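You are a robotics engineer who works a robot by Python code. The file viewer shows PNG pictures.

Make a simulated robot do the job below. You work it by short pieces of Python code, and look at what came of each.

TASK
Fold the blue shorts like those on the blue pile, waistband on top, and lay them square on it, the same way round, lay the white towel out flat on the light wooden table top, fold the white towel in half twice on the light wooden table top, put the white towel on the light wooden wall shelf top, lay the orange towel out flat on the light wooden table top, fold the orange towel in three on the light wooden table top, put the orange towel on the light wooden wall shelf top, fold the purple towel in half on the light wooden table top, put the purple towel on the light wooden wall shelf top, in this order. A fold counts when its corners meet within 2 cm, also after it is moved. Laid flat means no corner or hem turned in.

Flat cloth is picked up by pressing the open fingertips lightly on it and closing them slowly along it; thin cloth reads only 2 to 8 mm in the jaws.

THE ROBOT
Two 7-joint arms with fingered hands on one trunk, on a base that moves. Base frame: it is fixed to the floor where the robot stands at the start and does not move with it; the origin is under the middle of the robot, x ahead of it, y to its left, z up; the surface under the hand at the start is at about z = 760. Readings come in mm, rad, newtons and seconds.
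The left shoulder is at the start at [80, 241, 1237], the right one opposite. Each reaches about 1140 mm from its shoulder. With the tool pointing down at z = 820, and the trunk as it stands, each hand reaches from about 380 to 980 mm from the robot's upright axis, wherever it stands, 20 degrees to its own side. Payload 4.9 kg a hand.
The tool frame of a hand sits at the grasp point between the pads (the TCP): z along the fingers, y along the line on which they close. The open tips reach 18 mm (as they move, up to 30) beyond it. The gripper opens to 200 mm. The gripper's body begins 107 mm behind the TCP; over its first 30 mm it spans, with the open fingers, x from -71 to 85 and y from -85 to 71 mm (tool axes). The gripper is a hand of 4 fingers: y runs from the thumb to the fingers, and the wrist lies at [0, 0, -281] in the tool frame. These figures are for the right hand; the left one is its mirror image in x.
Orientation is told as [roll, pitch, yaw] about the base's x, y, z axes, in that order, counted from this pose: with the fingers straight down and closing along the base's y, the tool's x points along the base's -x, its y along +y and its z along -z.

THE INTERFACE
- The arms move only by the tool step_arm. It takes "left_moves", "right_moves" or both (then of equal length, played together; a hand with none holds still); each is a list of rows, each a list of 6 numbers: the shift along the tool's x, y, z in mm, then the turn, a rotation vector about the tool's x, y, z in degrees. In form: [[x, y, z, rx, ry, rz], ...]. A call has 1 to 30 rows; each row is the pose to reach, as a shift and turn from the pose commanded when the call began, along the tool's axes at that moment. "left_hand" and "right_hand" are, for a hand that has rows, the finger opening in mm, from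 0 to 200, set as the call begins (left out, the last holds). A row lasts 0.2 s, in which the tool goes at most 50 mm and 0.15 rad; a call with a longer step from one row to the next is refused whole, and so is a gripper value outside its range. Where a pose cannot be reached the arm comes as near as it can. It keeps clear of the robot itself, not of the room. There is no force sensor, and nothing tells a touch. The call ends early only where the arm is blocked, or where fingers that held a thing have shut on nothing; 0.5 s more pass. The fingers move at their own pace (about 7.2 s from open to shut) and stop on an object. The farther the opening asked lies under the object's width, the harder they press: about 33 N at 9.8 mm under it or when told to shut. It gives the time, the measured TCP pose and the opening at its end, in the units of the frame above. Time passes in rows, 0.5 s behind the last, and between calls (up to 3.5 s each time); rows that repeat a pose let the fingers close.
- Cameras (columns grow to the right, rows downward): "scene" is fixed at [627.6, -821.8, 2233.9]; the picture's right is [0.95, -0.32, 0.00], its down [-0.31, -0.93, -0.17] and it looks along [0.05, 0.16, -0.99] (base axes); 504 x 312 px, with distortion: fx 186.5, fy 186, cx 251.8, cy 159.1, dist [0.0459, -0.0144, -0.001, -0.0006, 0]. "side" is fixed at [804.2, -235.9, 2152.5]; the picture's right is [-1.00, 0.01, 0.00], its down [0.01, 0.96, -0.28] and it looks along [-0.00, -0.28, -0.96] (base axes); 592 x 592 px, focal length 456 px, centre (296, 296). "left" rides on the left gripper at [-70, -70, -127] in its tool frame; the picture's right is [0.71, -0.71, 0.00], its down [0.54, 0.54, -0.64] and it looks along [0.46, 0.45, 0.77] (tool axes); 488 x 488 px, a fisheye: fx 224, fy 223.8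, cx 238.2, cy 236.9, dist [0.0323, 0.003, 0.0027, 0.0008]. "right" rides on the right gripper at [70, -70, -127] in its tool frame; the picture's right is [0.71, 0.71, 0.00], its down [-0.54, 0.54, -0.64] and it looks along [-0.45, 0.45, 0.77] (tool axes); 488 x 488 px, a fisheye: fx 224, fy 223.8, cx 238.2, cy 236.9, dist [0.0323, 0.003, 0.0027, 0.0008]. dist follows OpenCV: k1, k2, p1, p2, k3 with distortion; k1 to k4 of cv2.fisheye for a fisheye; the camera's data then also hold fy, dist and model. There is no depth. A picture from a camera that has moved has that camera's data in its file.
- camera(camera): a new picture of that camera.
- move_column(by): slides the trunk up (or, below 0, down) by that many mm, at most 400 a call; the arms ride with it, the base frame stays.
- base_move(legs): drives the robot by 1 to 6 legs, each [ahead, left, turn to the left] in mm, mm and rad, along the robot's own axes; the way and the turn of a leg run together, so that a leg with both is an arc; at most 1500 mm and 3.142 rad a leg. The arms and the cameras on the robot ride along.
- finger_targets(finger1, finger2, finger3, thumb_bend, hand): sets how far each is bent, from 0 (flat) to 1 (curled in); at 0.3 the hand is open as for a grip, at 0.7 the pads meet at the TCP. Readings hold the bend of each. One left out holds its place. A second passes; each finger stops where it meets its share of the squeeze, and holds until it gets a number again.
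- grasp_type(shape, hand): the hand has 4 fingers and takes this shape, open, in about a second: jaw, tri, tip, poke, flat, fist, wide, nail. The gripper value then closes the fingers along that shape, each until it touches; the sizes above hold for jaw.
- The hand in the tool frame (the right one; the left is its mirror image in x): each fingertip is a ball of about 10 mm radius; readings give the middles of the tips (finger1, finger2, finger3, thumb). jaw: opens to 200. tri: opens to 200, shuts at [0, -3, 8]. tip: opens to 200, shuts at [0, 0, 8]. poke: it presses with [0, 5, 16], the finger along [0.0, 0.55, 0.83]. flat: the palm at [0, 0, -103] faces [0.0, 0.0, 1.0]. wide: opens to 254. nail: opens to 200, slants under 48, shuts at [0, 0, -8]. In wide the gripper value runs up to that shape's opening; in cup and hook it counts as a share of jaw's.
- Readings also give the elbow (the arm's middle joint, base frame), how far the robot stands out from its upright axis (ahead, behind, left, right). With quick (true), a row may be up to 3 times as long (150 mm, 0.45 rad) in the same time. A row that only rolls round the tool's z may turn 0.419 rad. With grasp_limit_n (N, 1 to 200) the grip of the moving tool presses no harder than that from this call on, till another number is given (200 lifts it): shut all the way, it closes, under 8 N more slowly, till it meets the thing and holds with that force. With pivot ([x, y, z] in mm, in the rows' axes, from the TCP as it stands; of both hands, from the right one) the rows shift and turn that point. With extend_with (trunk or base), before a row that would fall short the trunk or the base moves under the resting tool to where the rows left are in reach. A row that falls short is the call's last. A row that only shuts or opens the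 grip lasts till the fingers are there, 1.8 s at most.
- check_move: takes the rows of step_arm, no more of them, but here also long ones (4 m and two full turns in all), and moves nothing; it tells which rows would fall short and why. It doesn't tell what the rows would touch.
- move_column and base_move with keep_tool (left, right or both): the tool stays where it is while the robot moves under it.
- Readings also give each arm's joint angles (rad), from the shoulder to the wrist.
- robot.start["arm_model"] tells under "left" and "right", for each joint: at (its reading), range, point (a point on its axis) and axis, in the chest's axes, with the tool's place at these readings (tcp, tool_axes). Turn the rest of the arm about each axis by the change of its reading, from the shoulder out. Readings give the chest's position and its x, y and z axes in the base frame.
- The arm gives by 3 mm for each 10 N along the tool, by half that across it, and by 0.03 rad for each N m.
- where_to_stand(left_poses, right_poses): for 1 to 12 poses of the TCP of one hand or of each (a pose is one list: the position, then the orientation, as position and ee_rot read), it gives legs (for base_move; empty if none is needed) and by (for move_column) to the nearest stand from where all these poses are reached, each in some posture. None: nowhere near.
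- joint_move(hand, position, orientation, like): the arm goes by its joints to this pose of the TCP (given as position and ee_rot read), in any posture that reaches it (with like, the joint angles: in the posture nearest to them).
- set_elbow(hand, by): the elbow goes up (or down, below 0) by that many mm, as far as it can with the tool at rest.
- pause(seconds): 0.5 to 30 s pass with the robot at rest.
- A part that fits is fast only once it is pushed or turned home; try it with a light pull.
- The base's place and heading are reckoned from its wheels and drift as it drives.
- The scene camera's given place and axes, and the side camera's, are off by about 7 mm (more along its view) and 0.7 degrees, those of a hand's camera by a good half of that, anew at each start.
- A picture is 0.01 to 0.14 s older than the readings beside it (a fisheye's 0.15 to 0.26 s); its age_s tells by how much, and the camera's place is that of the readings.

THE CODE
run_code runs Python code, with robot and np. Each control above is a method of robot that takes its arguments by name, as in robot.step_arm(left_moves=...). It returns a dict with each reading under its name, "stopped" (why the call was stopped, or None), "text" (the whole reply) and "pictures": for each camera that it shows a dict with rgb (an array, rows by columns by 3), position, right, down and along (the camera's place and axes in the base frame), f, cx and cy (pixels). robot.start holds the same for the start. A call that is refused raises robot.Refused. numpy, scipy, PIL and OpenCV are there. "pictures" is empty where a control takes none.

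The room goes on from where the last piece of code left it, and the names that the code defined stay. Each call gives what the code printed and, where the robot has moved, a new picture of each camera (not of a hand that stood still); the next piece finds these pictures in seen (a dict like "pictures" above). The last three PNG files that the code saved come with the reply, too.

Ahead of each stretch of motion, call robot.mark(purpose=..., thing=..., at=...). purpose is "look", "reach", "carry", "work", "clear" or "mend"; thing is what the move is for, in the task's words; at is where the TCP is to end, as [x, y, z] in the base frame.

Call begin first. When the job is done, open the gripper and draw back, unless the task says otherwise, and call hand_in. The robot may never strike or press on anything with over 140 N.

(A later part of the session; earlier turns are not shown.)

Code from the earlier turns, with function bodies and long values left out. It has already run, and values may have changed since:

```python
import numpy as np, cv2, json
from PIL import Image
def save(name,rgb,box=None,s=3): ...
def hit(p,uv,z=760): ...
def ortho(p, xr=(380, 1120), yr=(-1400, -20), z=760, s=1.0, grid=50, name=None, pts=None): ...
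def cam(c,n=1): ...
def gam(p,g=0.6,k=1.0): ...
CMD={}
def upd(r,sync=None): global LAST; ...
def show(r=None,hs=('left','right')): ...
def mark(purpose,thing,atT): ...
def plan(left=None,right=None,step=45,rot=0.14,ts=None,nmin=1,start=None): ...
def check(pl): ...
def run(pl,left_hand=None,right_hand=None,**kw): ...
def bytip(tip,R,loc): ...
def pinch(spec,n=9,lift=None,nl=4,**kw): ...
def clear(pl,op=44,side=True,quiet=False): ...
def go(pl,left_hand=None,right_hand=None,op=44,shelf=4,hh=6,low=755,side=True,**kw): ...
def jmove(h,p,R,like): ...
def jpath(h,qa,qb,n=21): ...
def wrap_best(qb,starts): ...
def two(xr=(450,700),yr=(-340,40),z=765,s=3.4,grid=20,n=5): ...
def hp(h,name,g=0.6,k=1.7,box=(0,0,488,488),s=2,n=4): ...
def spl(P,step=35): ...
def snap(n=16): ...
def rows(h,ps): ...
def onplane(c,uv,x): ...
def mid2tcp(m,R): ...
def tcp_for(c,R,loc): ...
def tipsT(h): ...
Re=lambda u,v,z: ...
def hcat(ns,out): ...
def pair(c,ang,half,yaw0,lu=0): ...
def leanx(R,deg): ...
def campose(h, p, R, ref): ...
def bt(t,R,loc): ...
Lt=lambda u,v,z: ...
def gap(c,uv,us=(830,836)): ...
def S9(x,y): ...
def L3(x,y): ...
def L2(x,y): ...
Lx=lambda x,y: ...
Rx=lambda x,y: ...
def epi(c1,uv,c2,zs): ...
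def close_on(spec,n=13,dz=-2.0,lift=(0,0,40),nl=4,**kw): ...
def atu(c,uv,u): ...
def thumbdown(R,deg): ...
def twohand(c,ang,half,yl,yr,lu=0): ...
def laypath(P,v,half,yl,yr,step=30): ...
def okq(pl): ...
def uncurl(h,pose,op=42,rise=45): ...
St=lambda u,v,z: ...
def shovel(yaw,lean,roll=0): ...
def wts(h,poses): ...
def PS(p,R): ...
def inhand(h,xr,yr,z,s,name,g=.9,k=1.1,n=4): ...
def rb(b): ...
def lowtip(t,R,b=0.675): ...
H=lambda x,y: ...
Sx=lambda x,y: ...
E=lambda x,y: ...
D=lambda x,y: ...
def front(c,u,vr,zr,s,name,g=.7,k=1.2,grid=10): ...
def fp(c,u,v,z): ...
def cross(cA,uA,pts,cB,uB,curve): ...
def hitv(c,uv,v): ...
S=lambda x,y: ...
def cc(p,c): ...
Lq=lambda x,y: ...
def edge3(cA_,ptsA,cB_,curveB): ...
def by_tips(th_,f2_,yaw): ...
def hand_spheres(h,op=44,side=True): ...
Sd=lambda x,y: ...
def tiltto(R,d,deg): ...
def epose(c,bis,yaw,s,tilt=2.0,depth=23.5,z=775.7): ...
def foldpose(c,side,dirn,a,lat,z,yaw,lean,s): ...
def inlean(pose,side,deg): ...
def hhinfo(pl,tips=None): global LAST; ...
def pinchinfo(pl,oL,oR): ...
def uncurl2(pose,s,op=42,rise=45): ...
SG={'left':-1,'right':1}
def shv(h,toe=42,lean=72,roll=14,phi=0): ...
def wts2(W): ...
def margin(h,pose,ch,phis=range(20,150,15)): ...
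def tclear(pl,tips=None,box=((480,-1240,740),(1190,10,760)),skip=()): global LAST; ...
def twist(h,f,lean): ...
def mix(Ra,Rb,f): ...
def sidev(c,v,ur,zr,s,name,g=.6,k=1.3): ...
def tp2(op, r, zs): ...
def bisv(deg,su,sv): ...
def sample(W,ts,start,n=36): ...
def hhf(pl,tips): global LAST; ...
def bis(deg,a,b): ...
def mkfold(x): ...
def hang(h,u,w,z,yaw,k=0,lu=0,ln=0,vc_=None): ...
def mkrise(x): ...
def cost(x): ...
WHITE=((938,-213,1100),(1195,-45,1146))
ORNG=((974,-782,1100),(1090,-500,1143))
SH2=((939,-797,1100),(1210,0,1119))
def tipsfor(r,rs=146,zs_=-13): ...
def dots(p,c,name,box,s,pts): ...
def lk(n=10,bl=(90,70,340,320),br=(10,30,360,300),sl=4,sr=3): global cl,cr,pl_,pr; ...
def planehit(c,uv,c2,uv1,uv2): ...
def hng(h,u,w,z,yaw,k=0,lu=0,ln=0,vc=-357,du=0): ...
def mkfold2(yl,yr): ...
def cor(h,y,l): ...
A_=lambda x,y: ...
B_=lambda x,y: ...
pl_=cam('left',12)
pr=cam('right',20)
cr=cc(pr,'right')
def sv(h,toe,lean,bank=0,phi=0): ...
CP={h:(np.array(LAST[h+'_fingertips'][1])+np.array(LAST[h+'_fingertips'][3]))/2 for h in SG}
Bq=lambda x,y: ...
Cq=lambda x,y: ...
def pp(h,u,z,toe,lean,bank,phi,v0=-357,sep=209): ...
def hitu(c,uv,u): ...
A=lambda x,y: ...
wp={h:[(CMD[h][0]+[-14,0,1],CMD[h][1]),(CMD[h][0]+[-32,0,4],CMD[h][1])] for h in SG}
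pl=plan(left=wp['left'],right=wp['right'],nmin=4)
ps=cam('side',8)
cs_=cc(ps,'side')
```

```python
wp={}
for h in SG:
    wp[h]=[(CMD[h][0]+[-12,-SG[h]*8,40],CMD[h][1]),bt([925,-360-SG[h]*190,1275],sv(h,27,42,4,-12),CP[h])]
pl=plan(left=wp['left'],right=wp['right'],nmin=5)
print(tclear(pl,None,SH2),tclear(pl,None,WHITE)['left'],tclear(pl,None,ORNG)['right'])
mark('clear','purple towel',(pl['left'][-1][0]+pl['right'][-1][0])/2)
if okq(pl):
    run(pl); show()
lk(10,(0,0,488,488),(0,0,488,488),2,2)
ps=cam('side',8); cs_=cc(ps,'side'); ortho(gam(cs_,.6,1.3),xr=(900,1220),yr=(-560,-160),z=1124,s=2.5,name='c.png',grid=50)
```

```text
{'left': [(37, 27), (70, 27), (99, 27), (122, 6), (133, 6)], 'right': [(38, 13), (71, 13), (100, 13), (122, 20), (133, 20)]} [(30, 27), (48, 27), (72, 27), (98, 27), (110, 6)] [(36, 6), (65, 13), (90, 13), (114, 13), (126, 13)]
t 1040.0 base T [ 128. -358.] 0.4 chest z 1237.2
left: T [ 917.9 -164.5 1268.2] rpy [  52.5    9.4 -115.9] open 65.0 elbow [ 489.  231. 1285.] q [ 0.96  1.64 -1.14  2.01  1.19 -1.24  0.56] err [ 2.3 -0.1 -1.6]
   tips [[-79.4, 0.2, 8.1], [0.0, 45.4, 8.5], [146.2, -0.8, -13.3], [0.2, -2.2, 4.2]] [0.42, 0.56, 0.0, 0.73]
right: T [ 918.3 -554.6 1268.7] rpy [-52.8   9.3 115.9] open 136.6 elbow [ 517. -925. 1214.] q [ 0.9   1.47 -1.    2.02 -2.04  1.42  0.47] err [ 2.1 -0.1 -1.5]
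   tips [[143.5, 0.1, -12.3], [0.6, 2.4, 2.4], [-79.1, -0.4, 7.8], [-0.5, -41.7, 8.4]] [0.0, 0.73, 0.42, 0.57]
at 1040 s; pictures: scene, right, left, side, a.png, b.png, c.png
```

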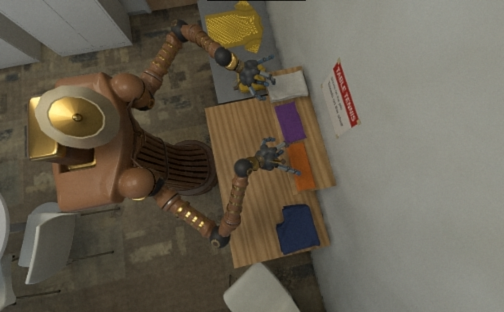

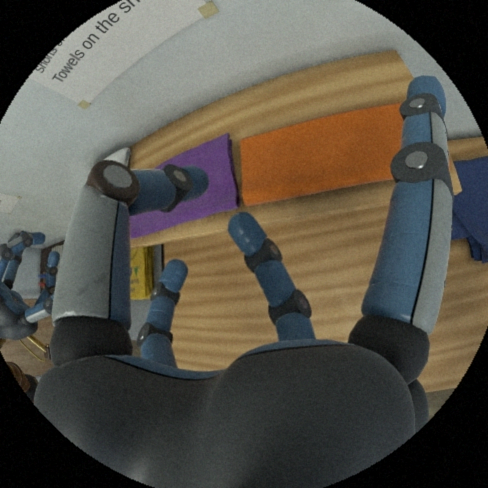

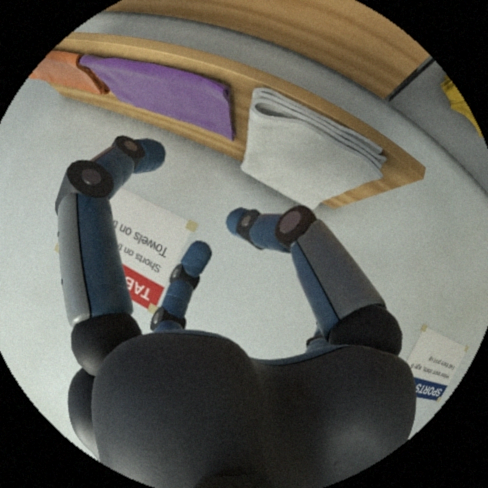

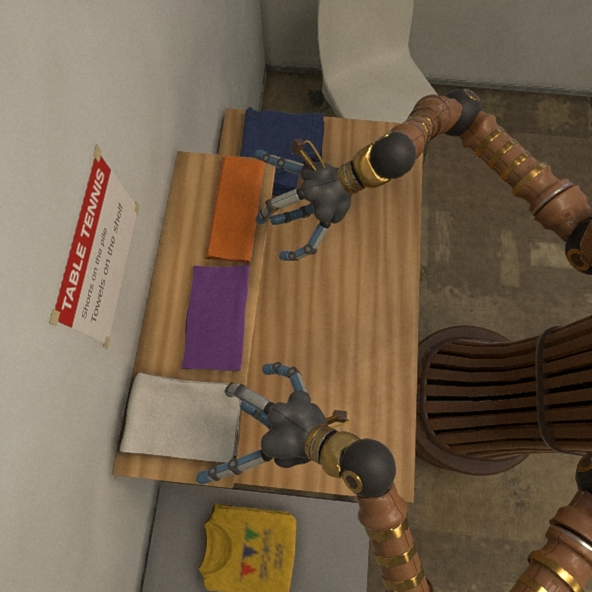

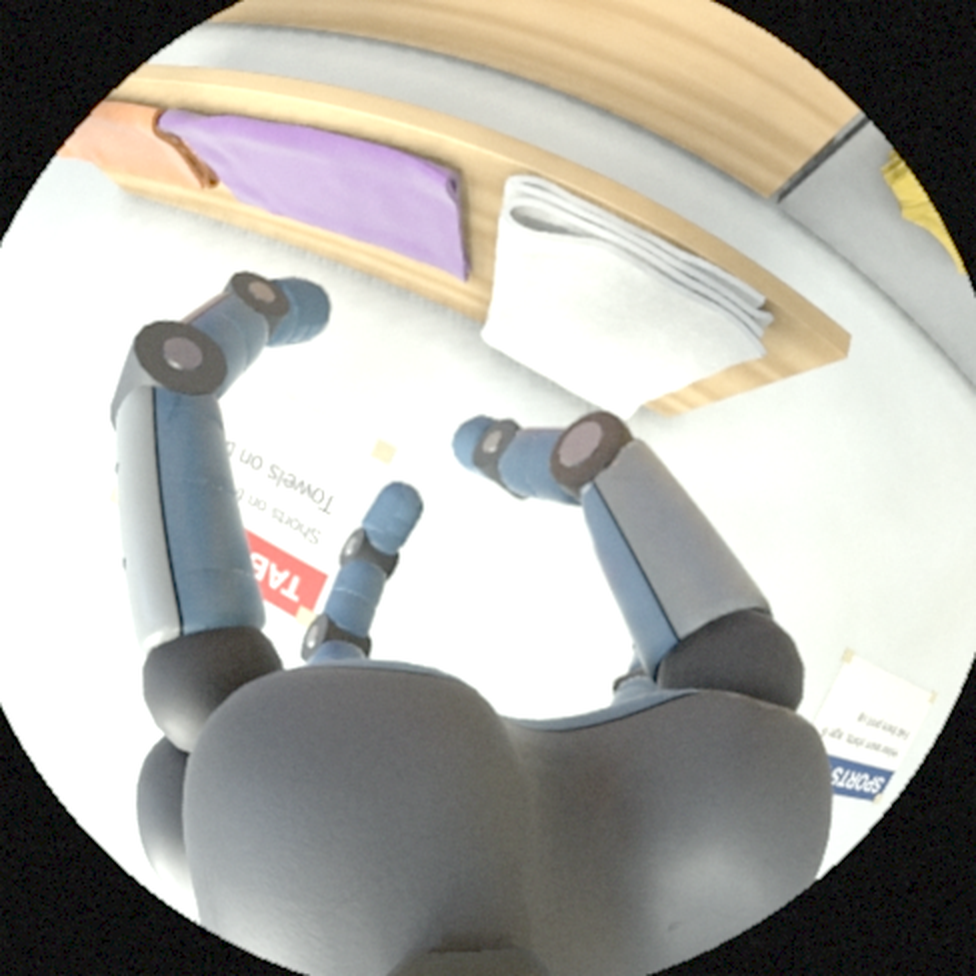

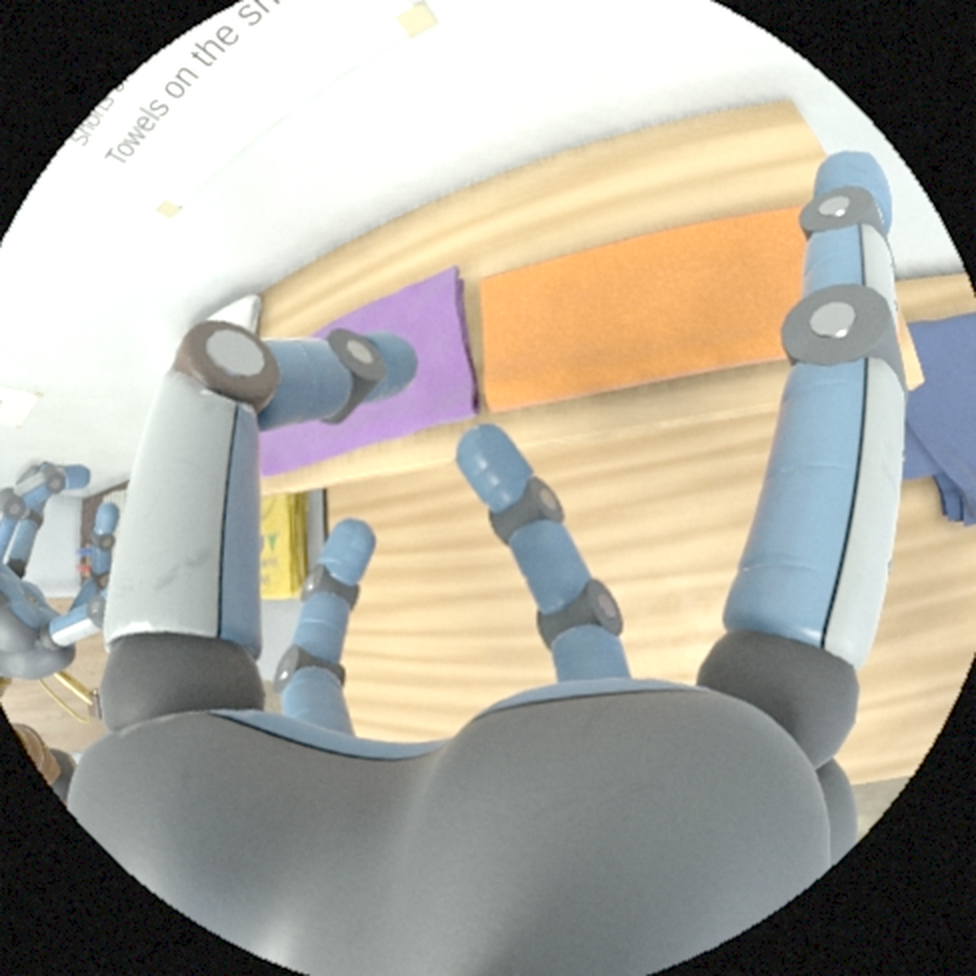

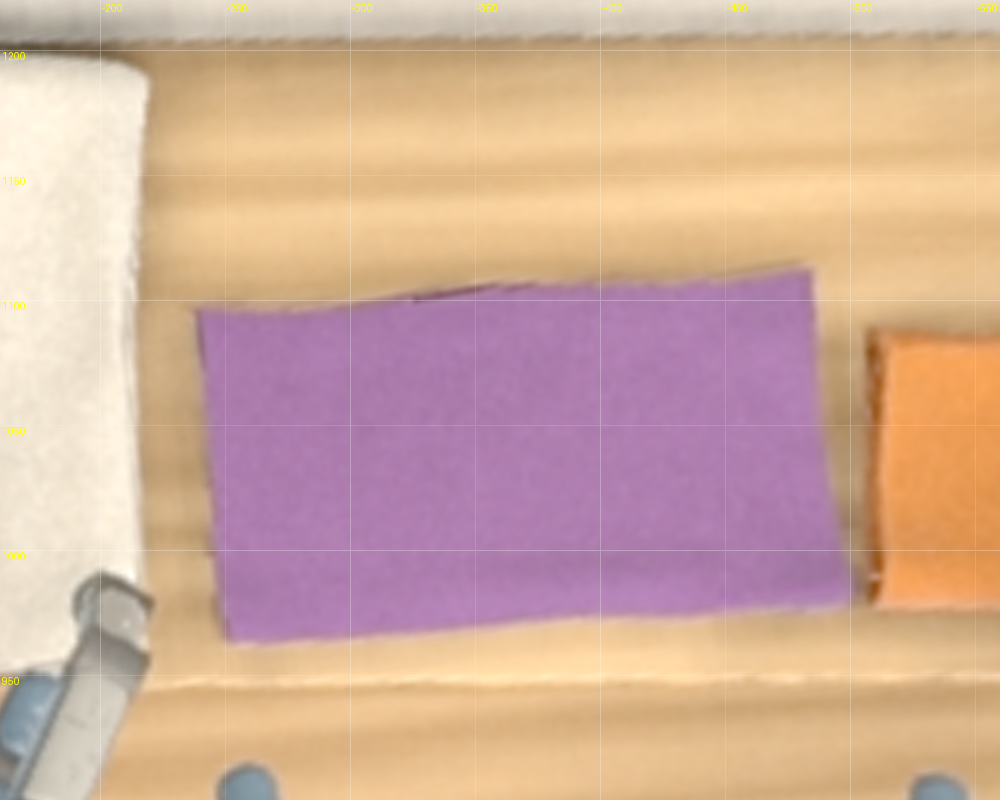

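```python
pl_=cam('left',25); pr=cam('right',25); cl=cc(pl_,'left'); cr=cc(pr,'right')
save('a.png',gam(pl_,.55,1.35)['rgb'],(195,70,265,150),12)
save('b.png',gam(pr,.55,1.35)['rgb'],(200,120,270,220),10)
save('c.png',gam(pl_,.8,1.25)['rgb'],(230,75,410,225),6)
print(cl['position'],cr['position'])
```

```text
[ 750.71206097 -167.85749224 1279.02744948] [ 884.65782183 -622.27870813 1406.08370022]
at 1040 s; pictures: a.png, b.png, c.png
```

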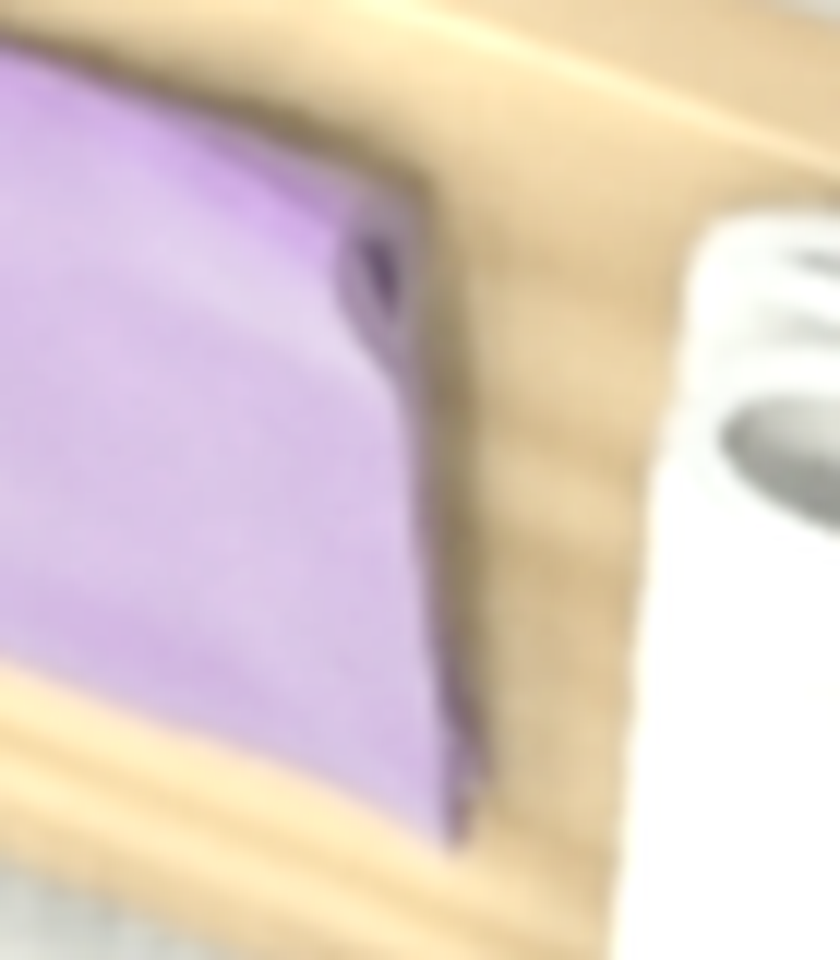

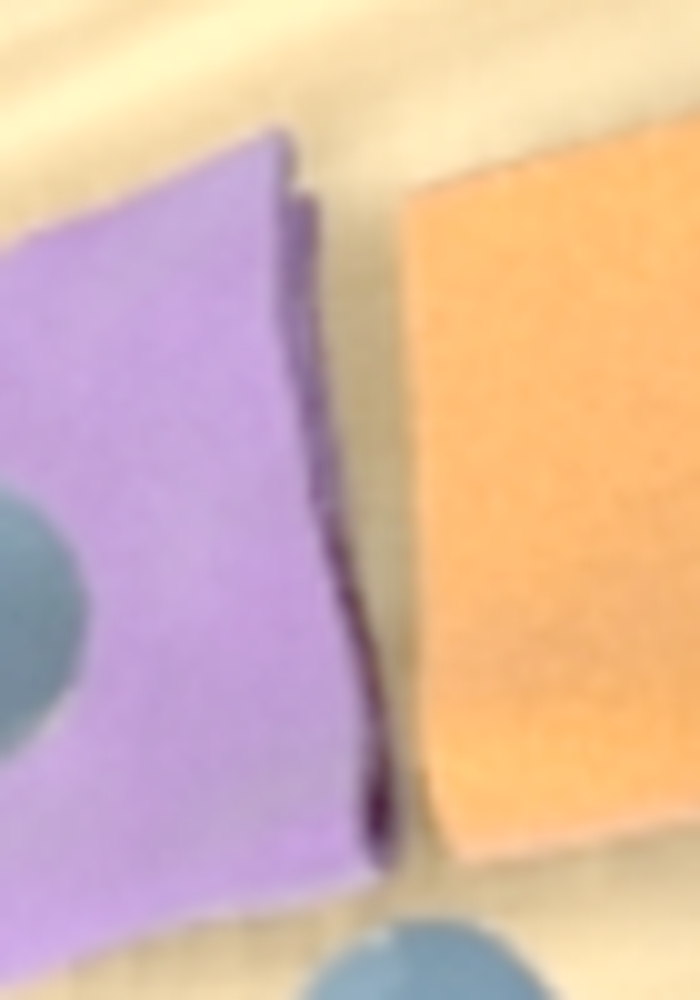

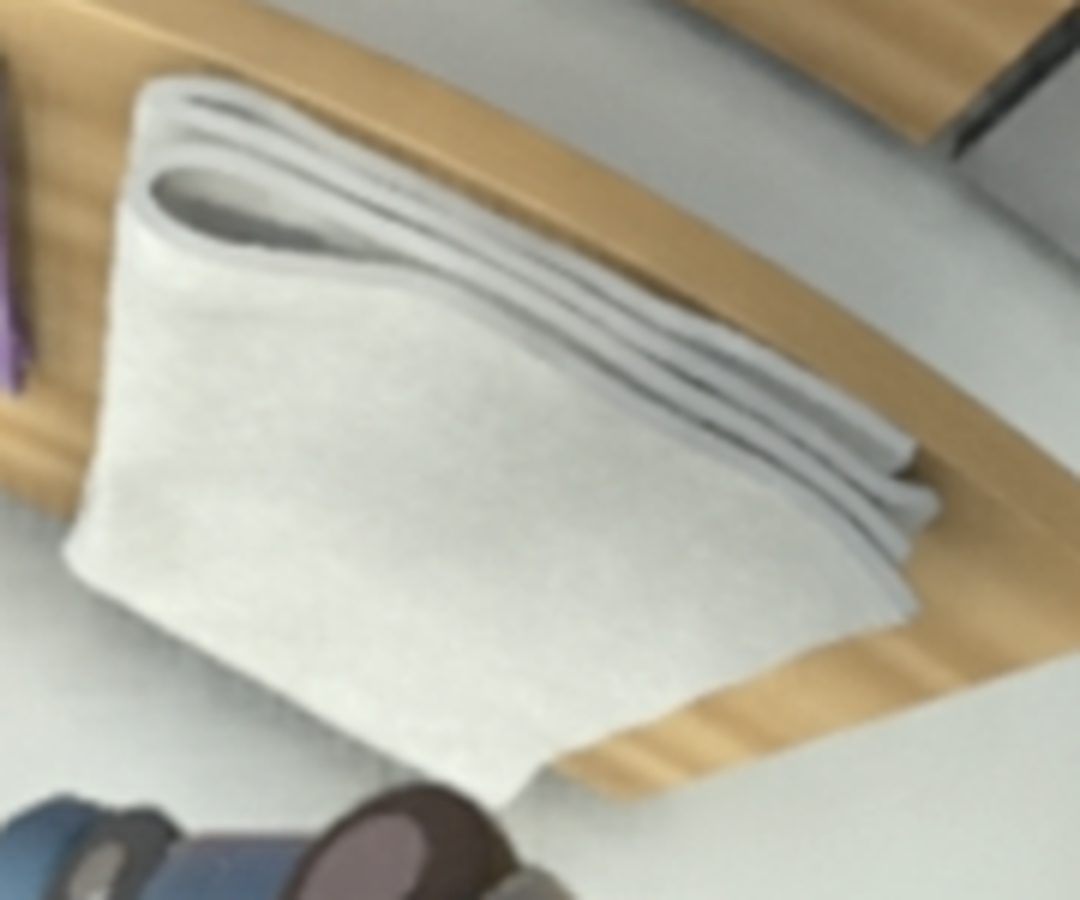

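```python
a=hit(cl,(195+455/12,70+850/12),1128); b=hit(cl,(195+487/12,70+780/12),1123); print('L',a.round(1),b.round(1),np.linalg.norm(a-b))
a=hit(cl,(195+455/12,70+850/12),1126); print('L',a.round(1),np.linalg.norm(a-b))
a=hit(cr,(228,132.7),1128); b=hit(cr,(231,139.3),1123); print('R',a.round(1),b.round(1),np.linalg.norm(a-b))
a=hit(cr,(228,132.7),1126); print('R',a.round(1),np.linalg.norm(a-b))
Wc=[(912,455),(936,503),(907,555),(915,611)]
for p in Wc:
    q=(230+p[0]/6,75+p[1]/6); print(p,[hit(cl,q,z).round(0).tolist() for z in (1121,1127,1133,1139,1145)])
ps=cam('side',25); cs_=cc(ps,'side'); ortho(gam(cs_,.9,1.1),xr=(910,1220),yr=(-250,20),z=1135,s=3.5,name='a.png',grid=50)
ortho(gam(cs_,.9,1.1),xr=(925,1005),yr=(-100,-10),z=1132,s=10,name='b.png',grid=10)
save('c.png',gam(pl_,.8,1.25)['rgb'],(340,125,400,190),15)
```

```text
L [1101.6 -231.5 1128. ] [1086.7 -229.7 1123. ] 15.898472500414536
L [1106.3 -232.4 1126. ] 20.035316948326432
R [1108.8 -477.8 1128. ] [1097.4 -480.3 1123. ] 12.720080507761846
R [1110.4 -476.8 1126. ] 13.839876429129012
(912, 455) [[943.0, -60.0, 1121.0], [936.0, -64.0, 1127.0], [929.0, -69.0, 1133.0], [921.0, -73.0, 1139.0], [914.0, -77.0, 1145.0]]
(936, 503) [[951.0, -48.0, 1121.0], [943.0, -53.0, 1127.0], [936.0, -57.0, 1133.0], [928.0, -62.0, 1139.0], [920.0, -66.0, 1145.0]]
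(907, 555) [[971.0, -40.0, 1121.0], [962.0, -45.0, 1127.0], [954.0, -49.0, 1133.0], [946.0, -54.0, 1139.0], [937.0, -59.0, 1145.0]]
(915, 611) [[986.0, -25.0, 1121.0], [977.0, -30.0, 1127.0], [968.0, -36.0, 1133.0], [959.0, -41.0, 1139.0], [950.0, -46.0, 1145.0]]
at 1040 s; pictures: a.png, b.png, c.png
```

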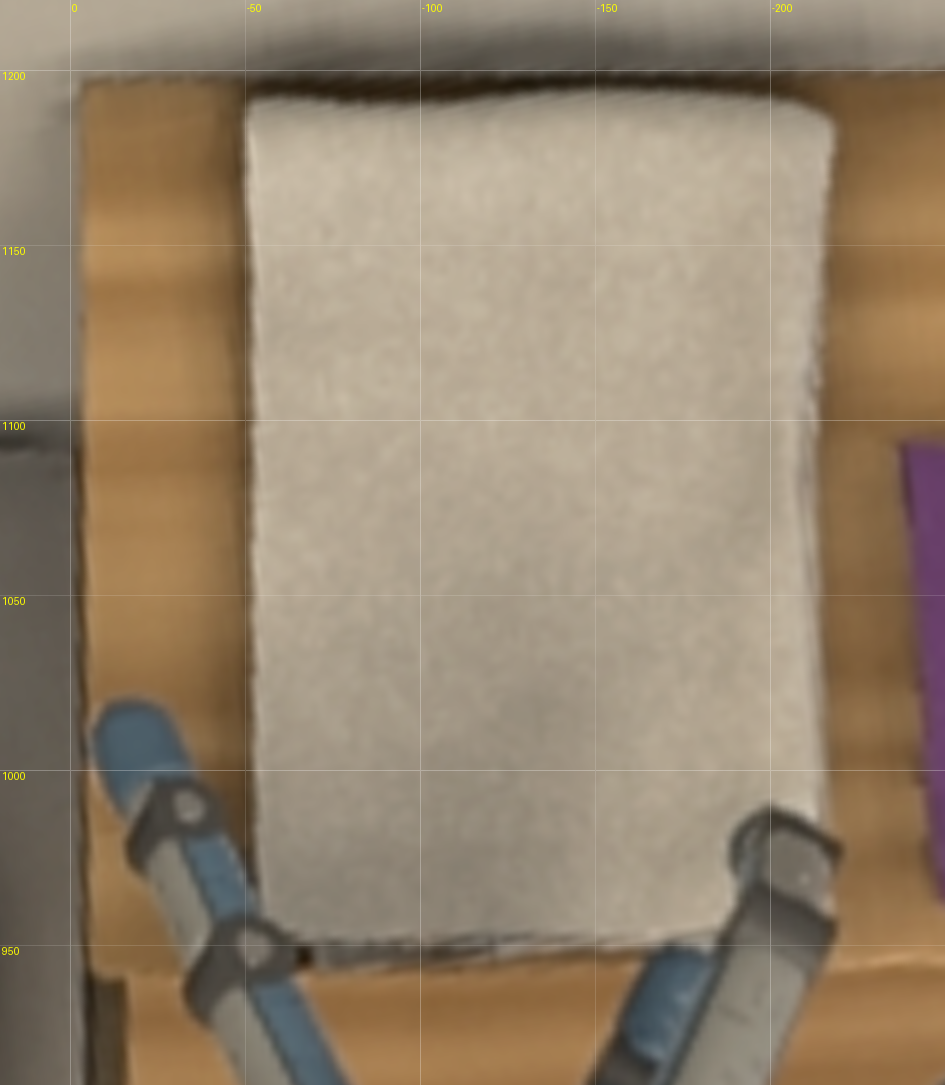

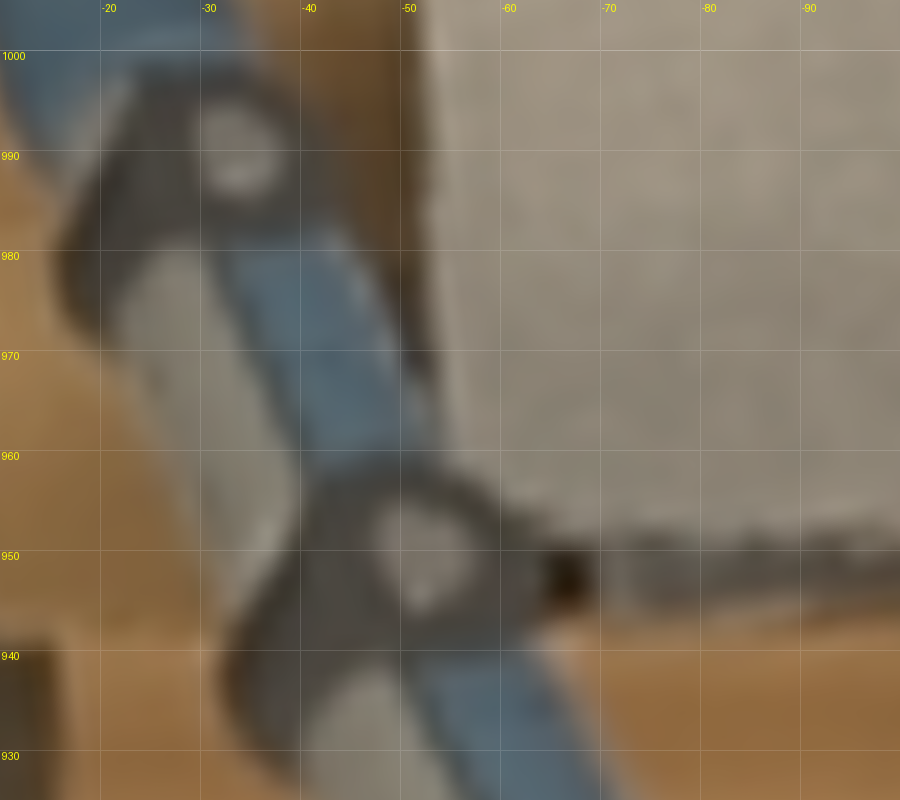

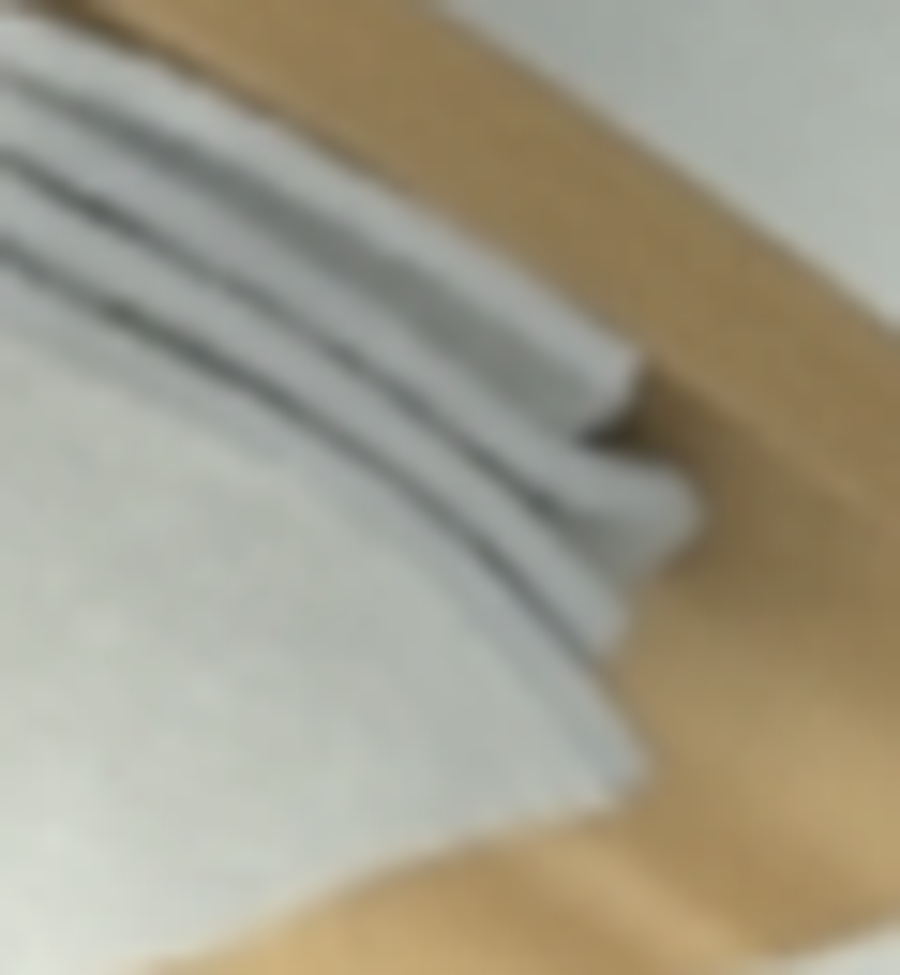

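```python
cl_w1=cl; pl_w1=pl_
wp={h:[bt([760,-360-SG[h]*235,1270],sv(h,20,48,4,-8),CP[h])] for h in SG}
pl=plan(left=wp['left'],right=wp['right'],nmin=7)
mark('clear','purple towel',(pl['left'][-1][0]+pl['right'][-1][0])/2)
if okq(pl):
    run(pl,left_hand=120,right_hand=120); show()
else: check(pl)
ps=cam('side',30); cs_=cc(ps,'side')
ortho(gam(cs_,.9,1.1),xr=(925,1005),yr=(-100,-10),z=1132,s=10,name='b.png',grid=10)
ortho(gam(cs_,.7,1.15),xr=(760,1240),yr=(-860,20),z=1128,s=1.5,name='a.png',grid=100)
pl_=cam('left',25); cl=cc(pl_,'left'); save('c.png',gam(pl_,.8,1.25)['rgb'],(0,0,488,300),2.5)
```

```text
t 1042.5 base T [ 128. -358.] 0.4 chest z 1237.4
left: T [ 751.4 -121.3 1263.2] rpy [  55.4    6.7 -109.6] open 119.7 elbow [ 385.  296. 1265.] q [ 1.23  1.58 -0.99  2.45  1.23 -1.36  0.83] err [ 1.3 -0.5 -1.1]
   tips [[-145.4, 0.7, -12.8], [-0.7, 70.3, 8.1], [146.2, -0.8, -13.3], [0.0, -70.0, 8.5]] [0.0, 0.46, 0.0, 0.46]
right: T [ 752.5 -597.9 1263.4] rpy [-55.6   6.7 109.5] open 119.0 elbow [ 428. -986. 1188.] q [ 1.14  1.4  -0.88  2.46 -1.96  1.57  0.74] err [ 1.5  0.2 -1.4]
   tips [[143.5, 0.1, -12.3], [-0.3, 68.9, 8.1], [-146.3, 0.0, -13.0], [1.0, -68.3, 8.3]] [0.0, 0.46, 0.0, 0.46]
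at 1043 s; pictures: scene, right, left, side, b.png, a.png, c.png
```

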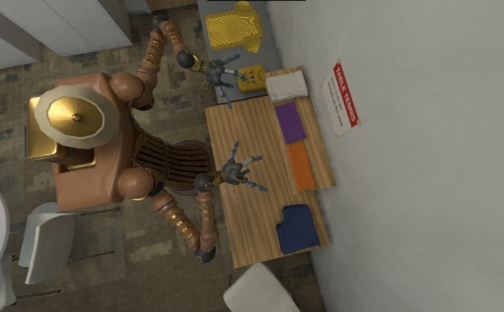

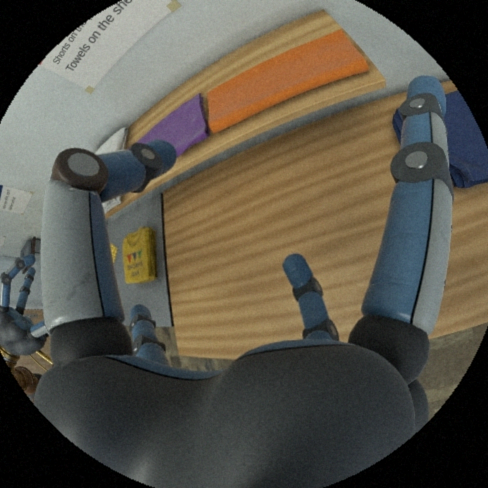

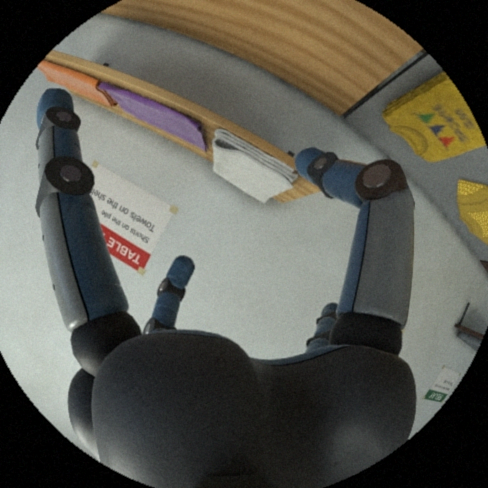

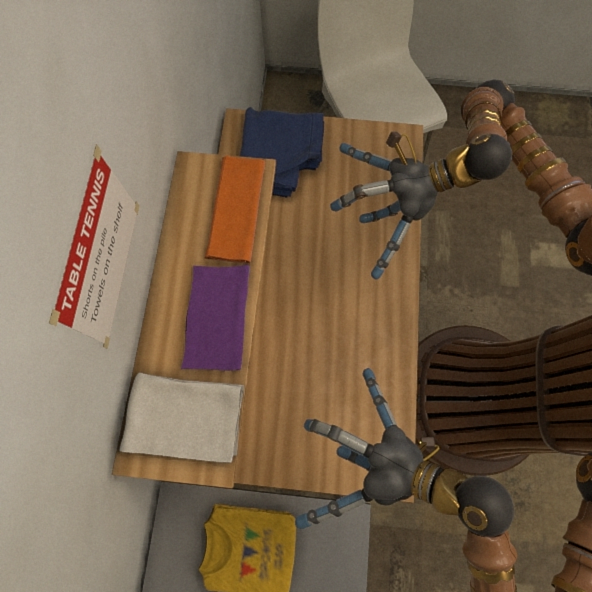

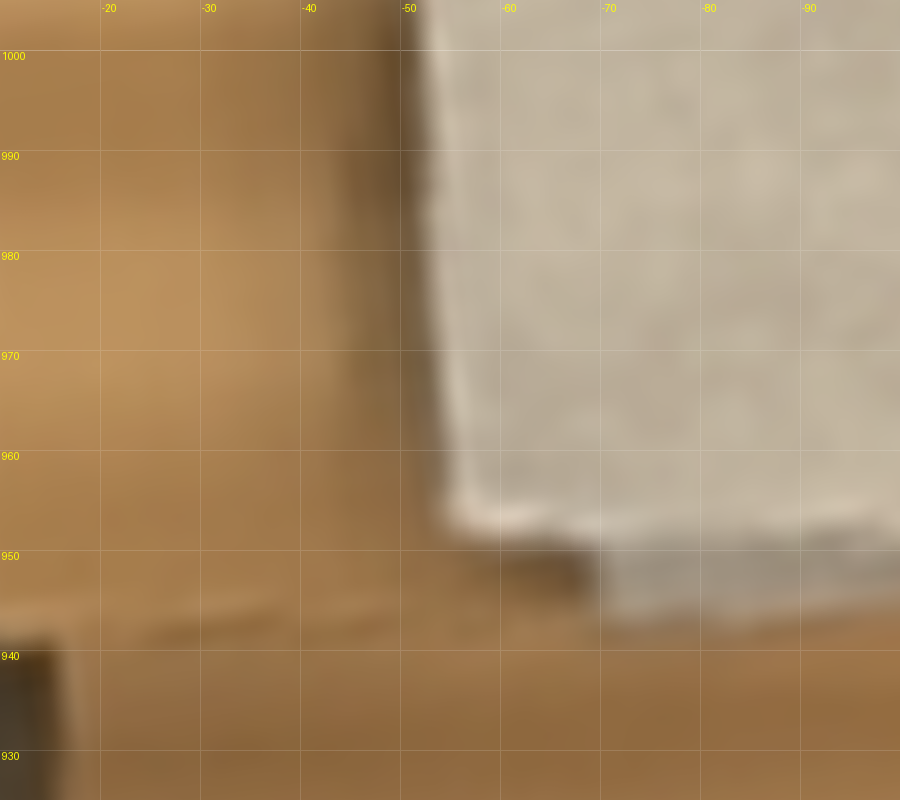

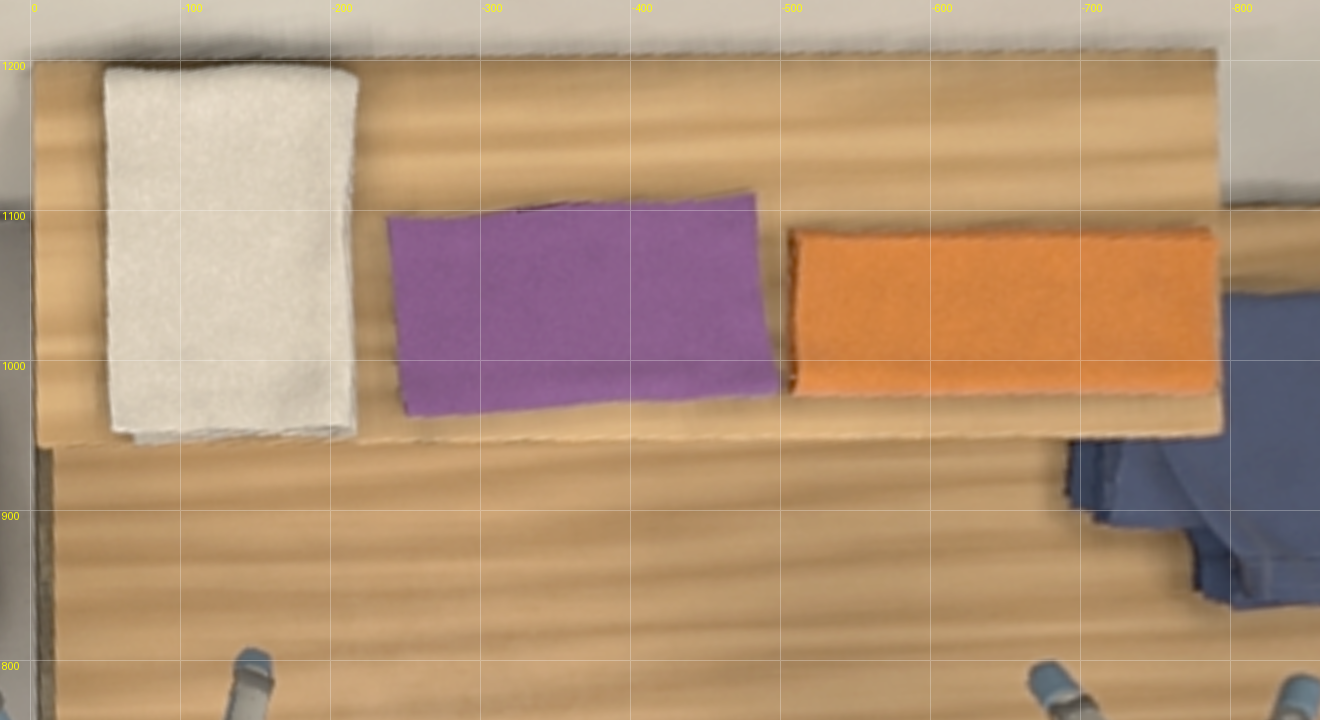

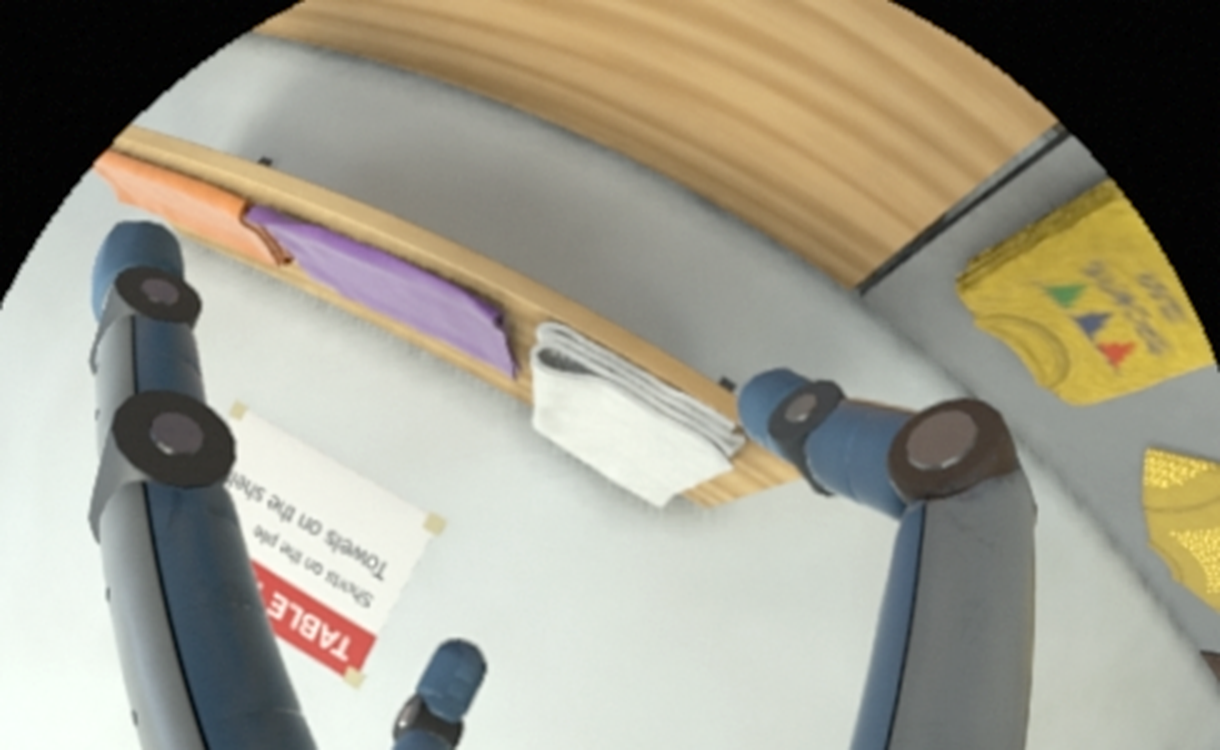

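```python
s0=robot.start['pictures']
a=np.hstack([s0['side']['rgb'],ps['rgb']]); save('a.png',a,None,1.3)
pc=cam('scene',20); save('b.png',np.vstack([s0['scene']['rgb'],pc['rgb']]),None,2)
x=Image.fromarray(gam(s0['side'],.55,1.3)['rgb']).crop((205,95,345,215)).resize((700,600),Image.LANCZOS)
y=Image.fromarray(gam(ps,.55,1.3)['rgb']).crop((205,95,345,215)).resize((700,600),Image.LANCZOS)
z=Image.fromarray(gam(pc,.55,1.3)['rgb']).crop((262,192,332,262)).resize((600,600),Image.LANCZOS)
Image.fromarray(np.hstack([np.array(x),np.array(y),np.array(z)])).save('c.png')
```

```text
at 1043 s; pictures: a.png, b.png, c.png
```

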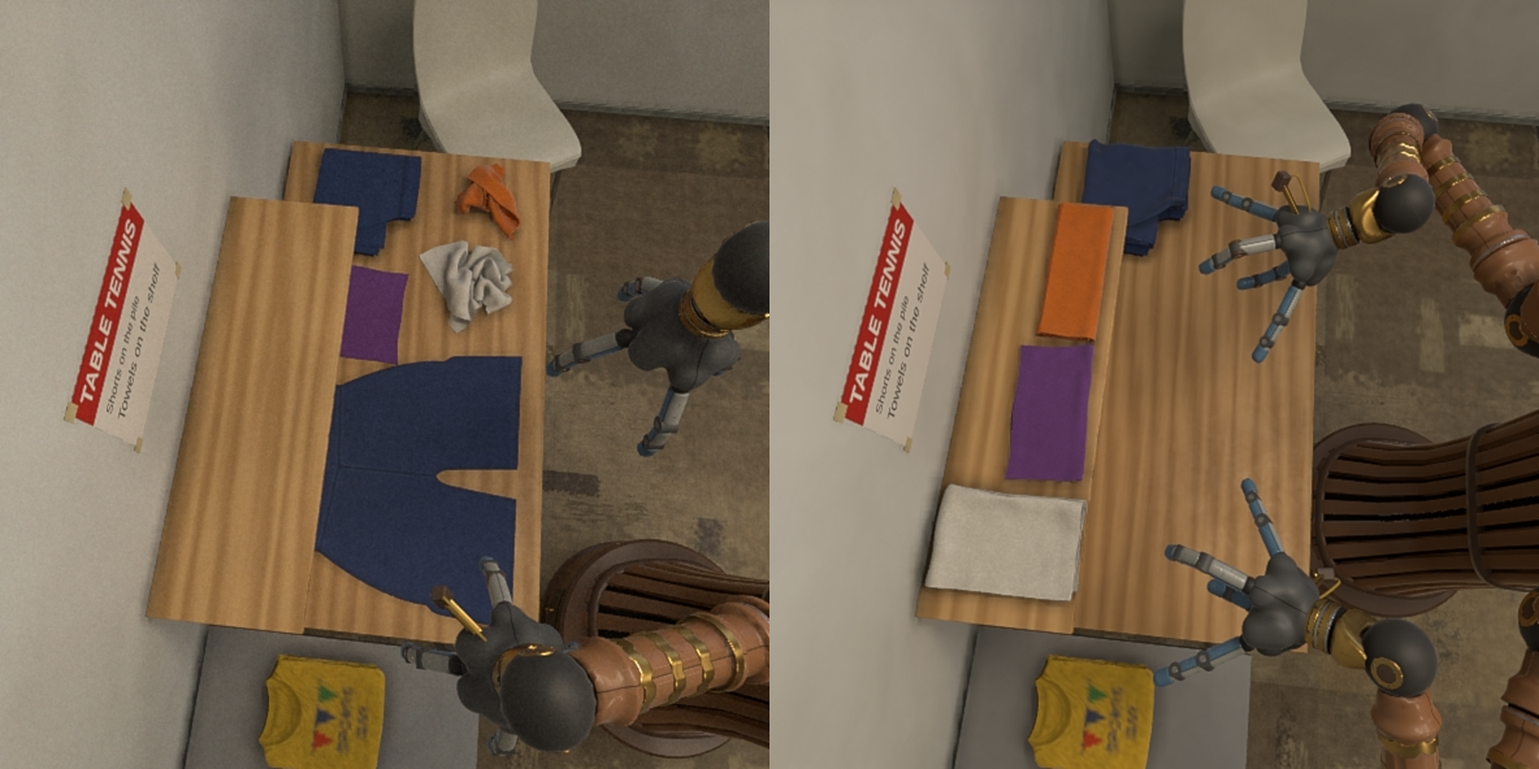

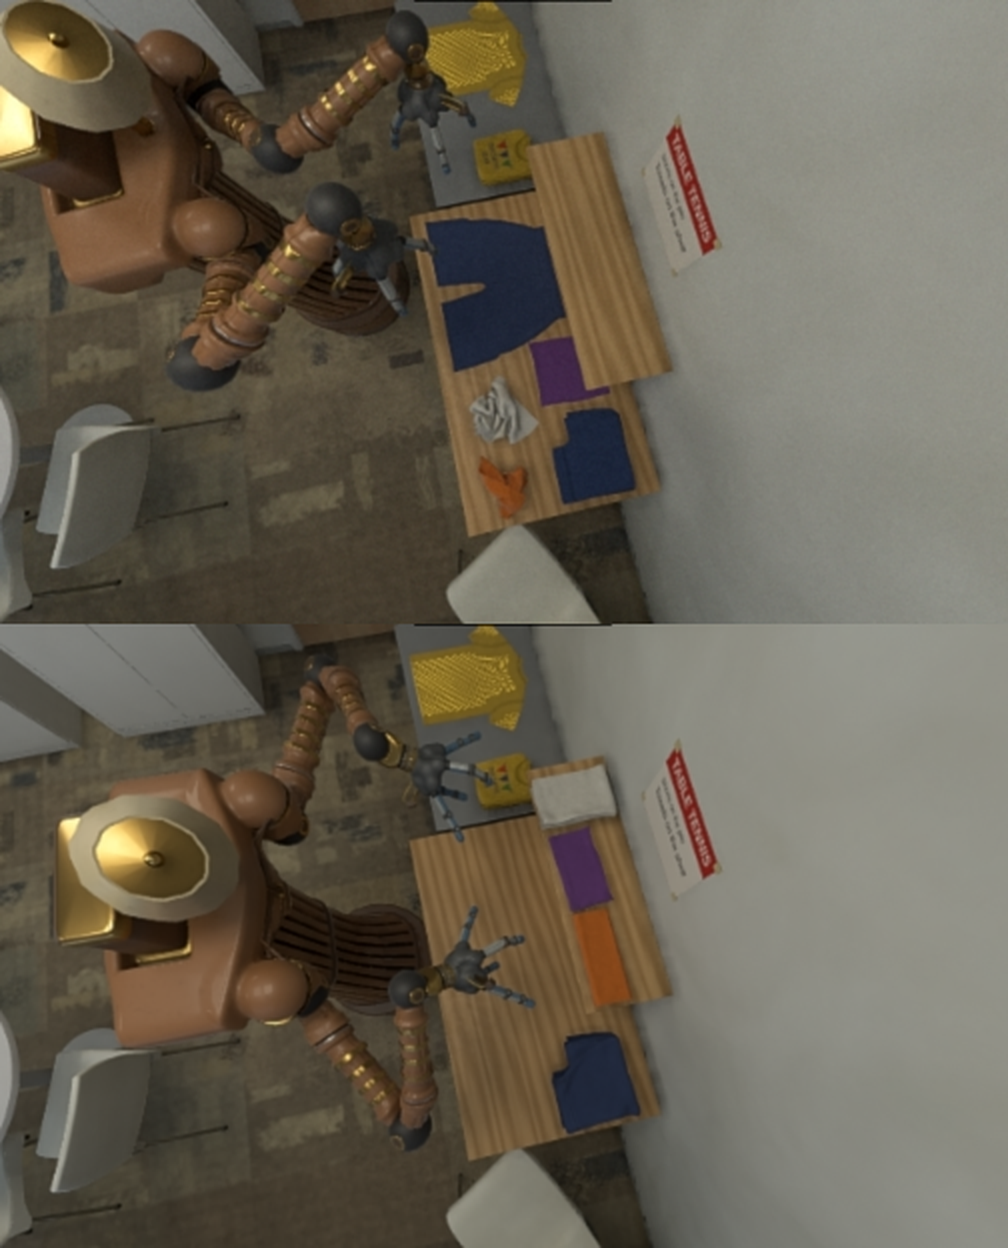

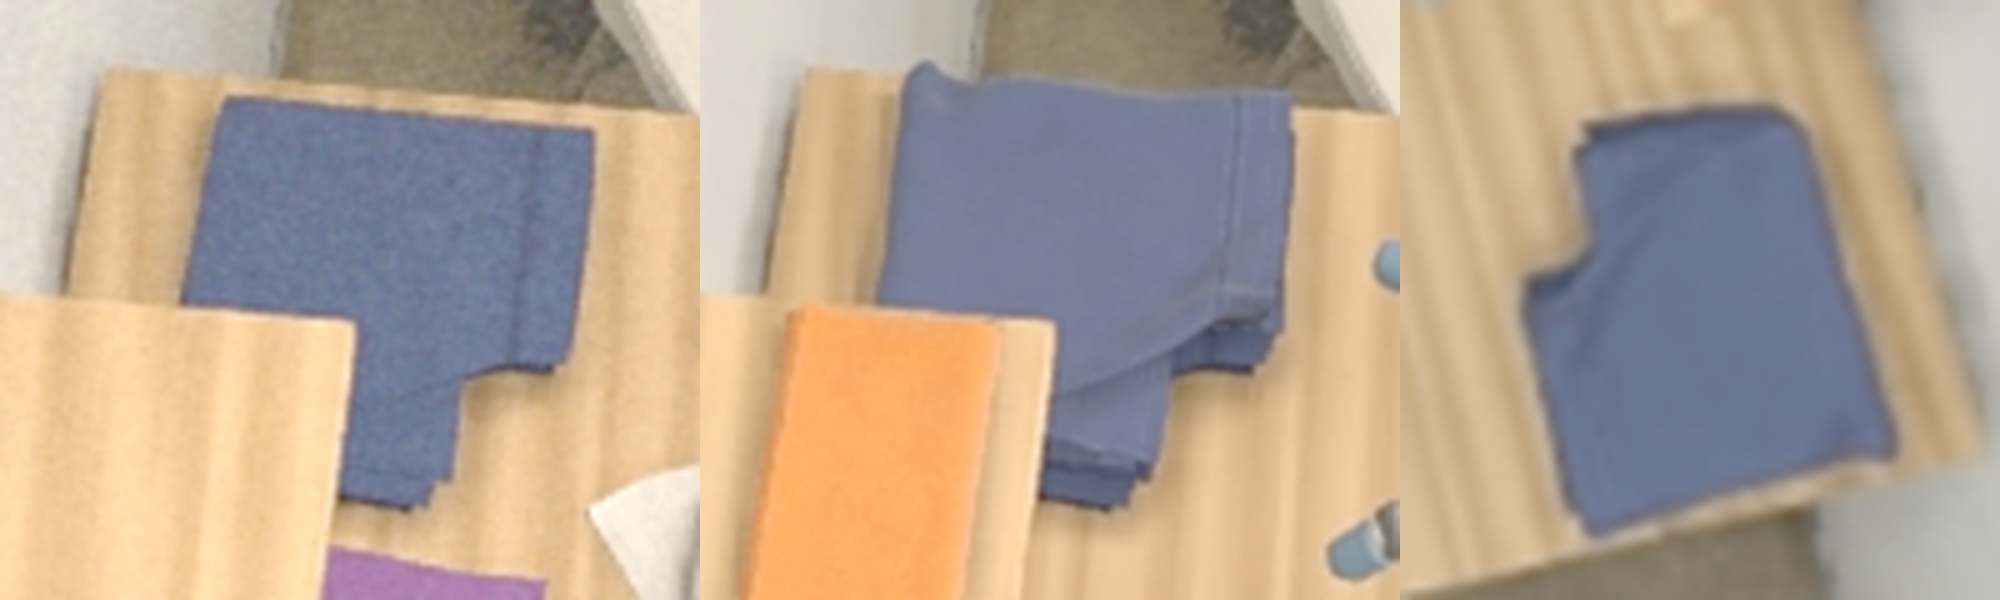

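Request:
hand_in()

```text
Handed in.
```

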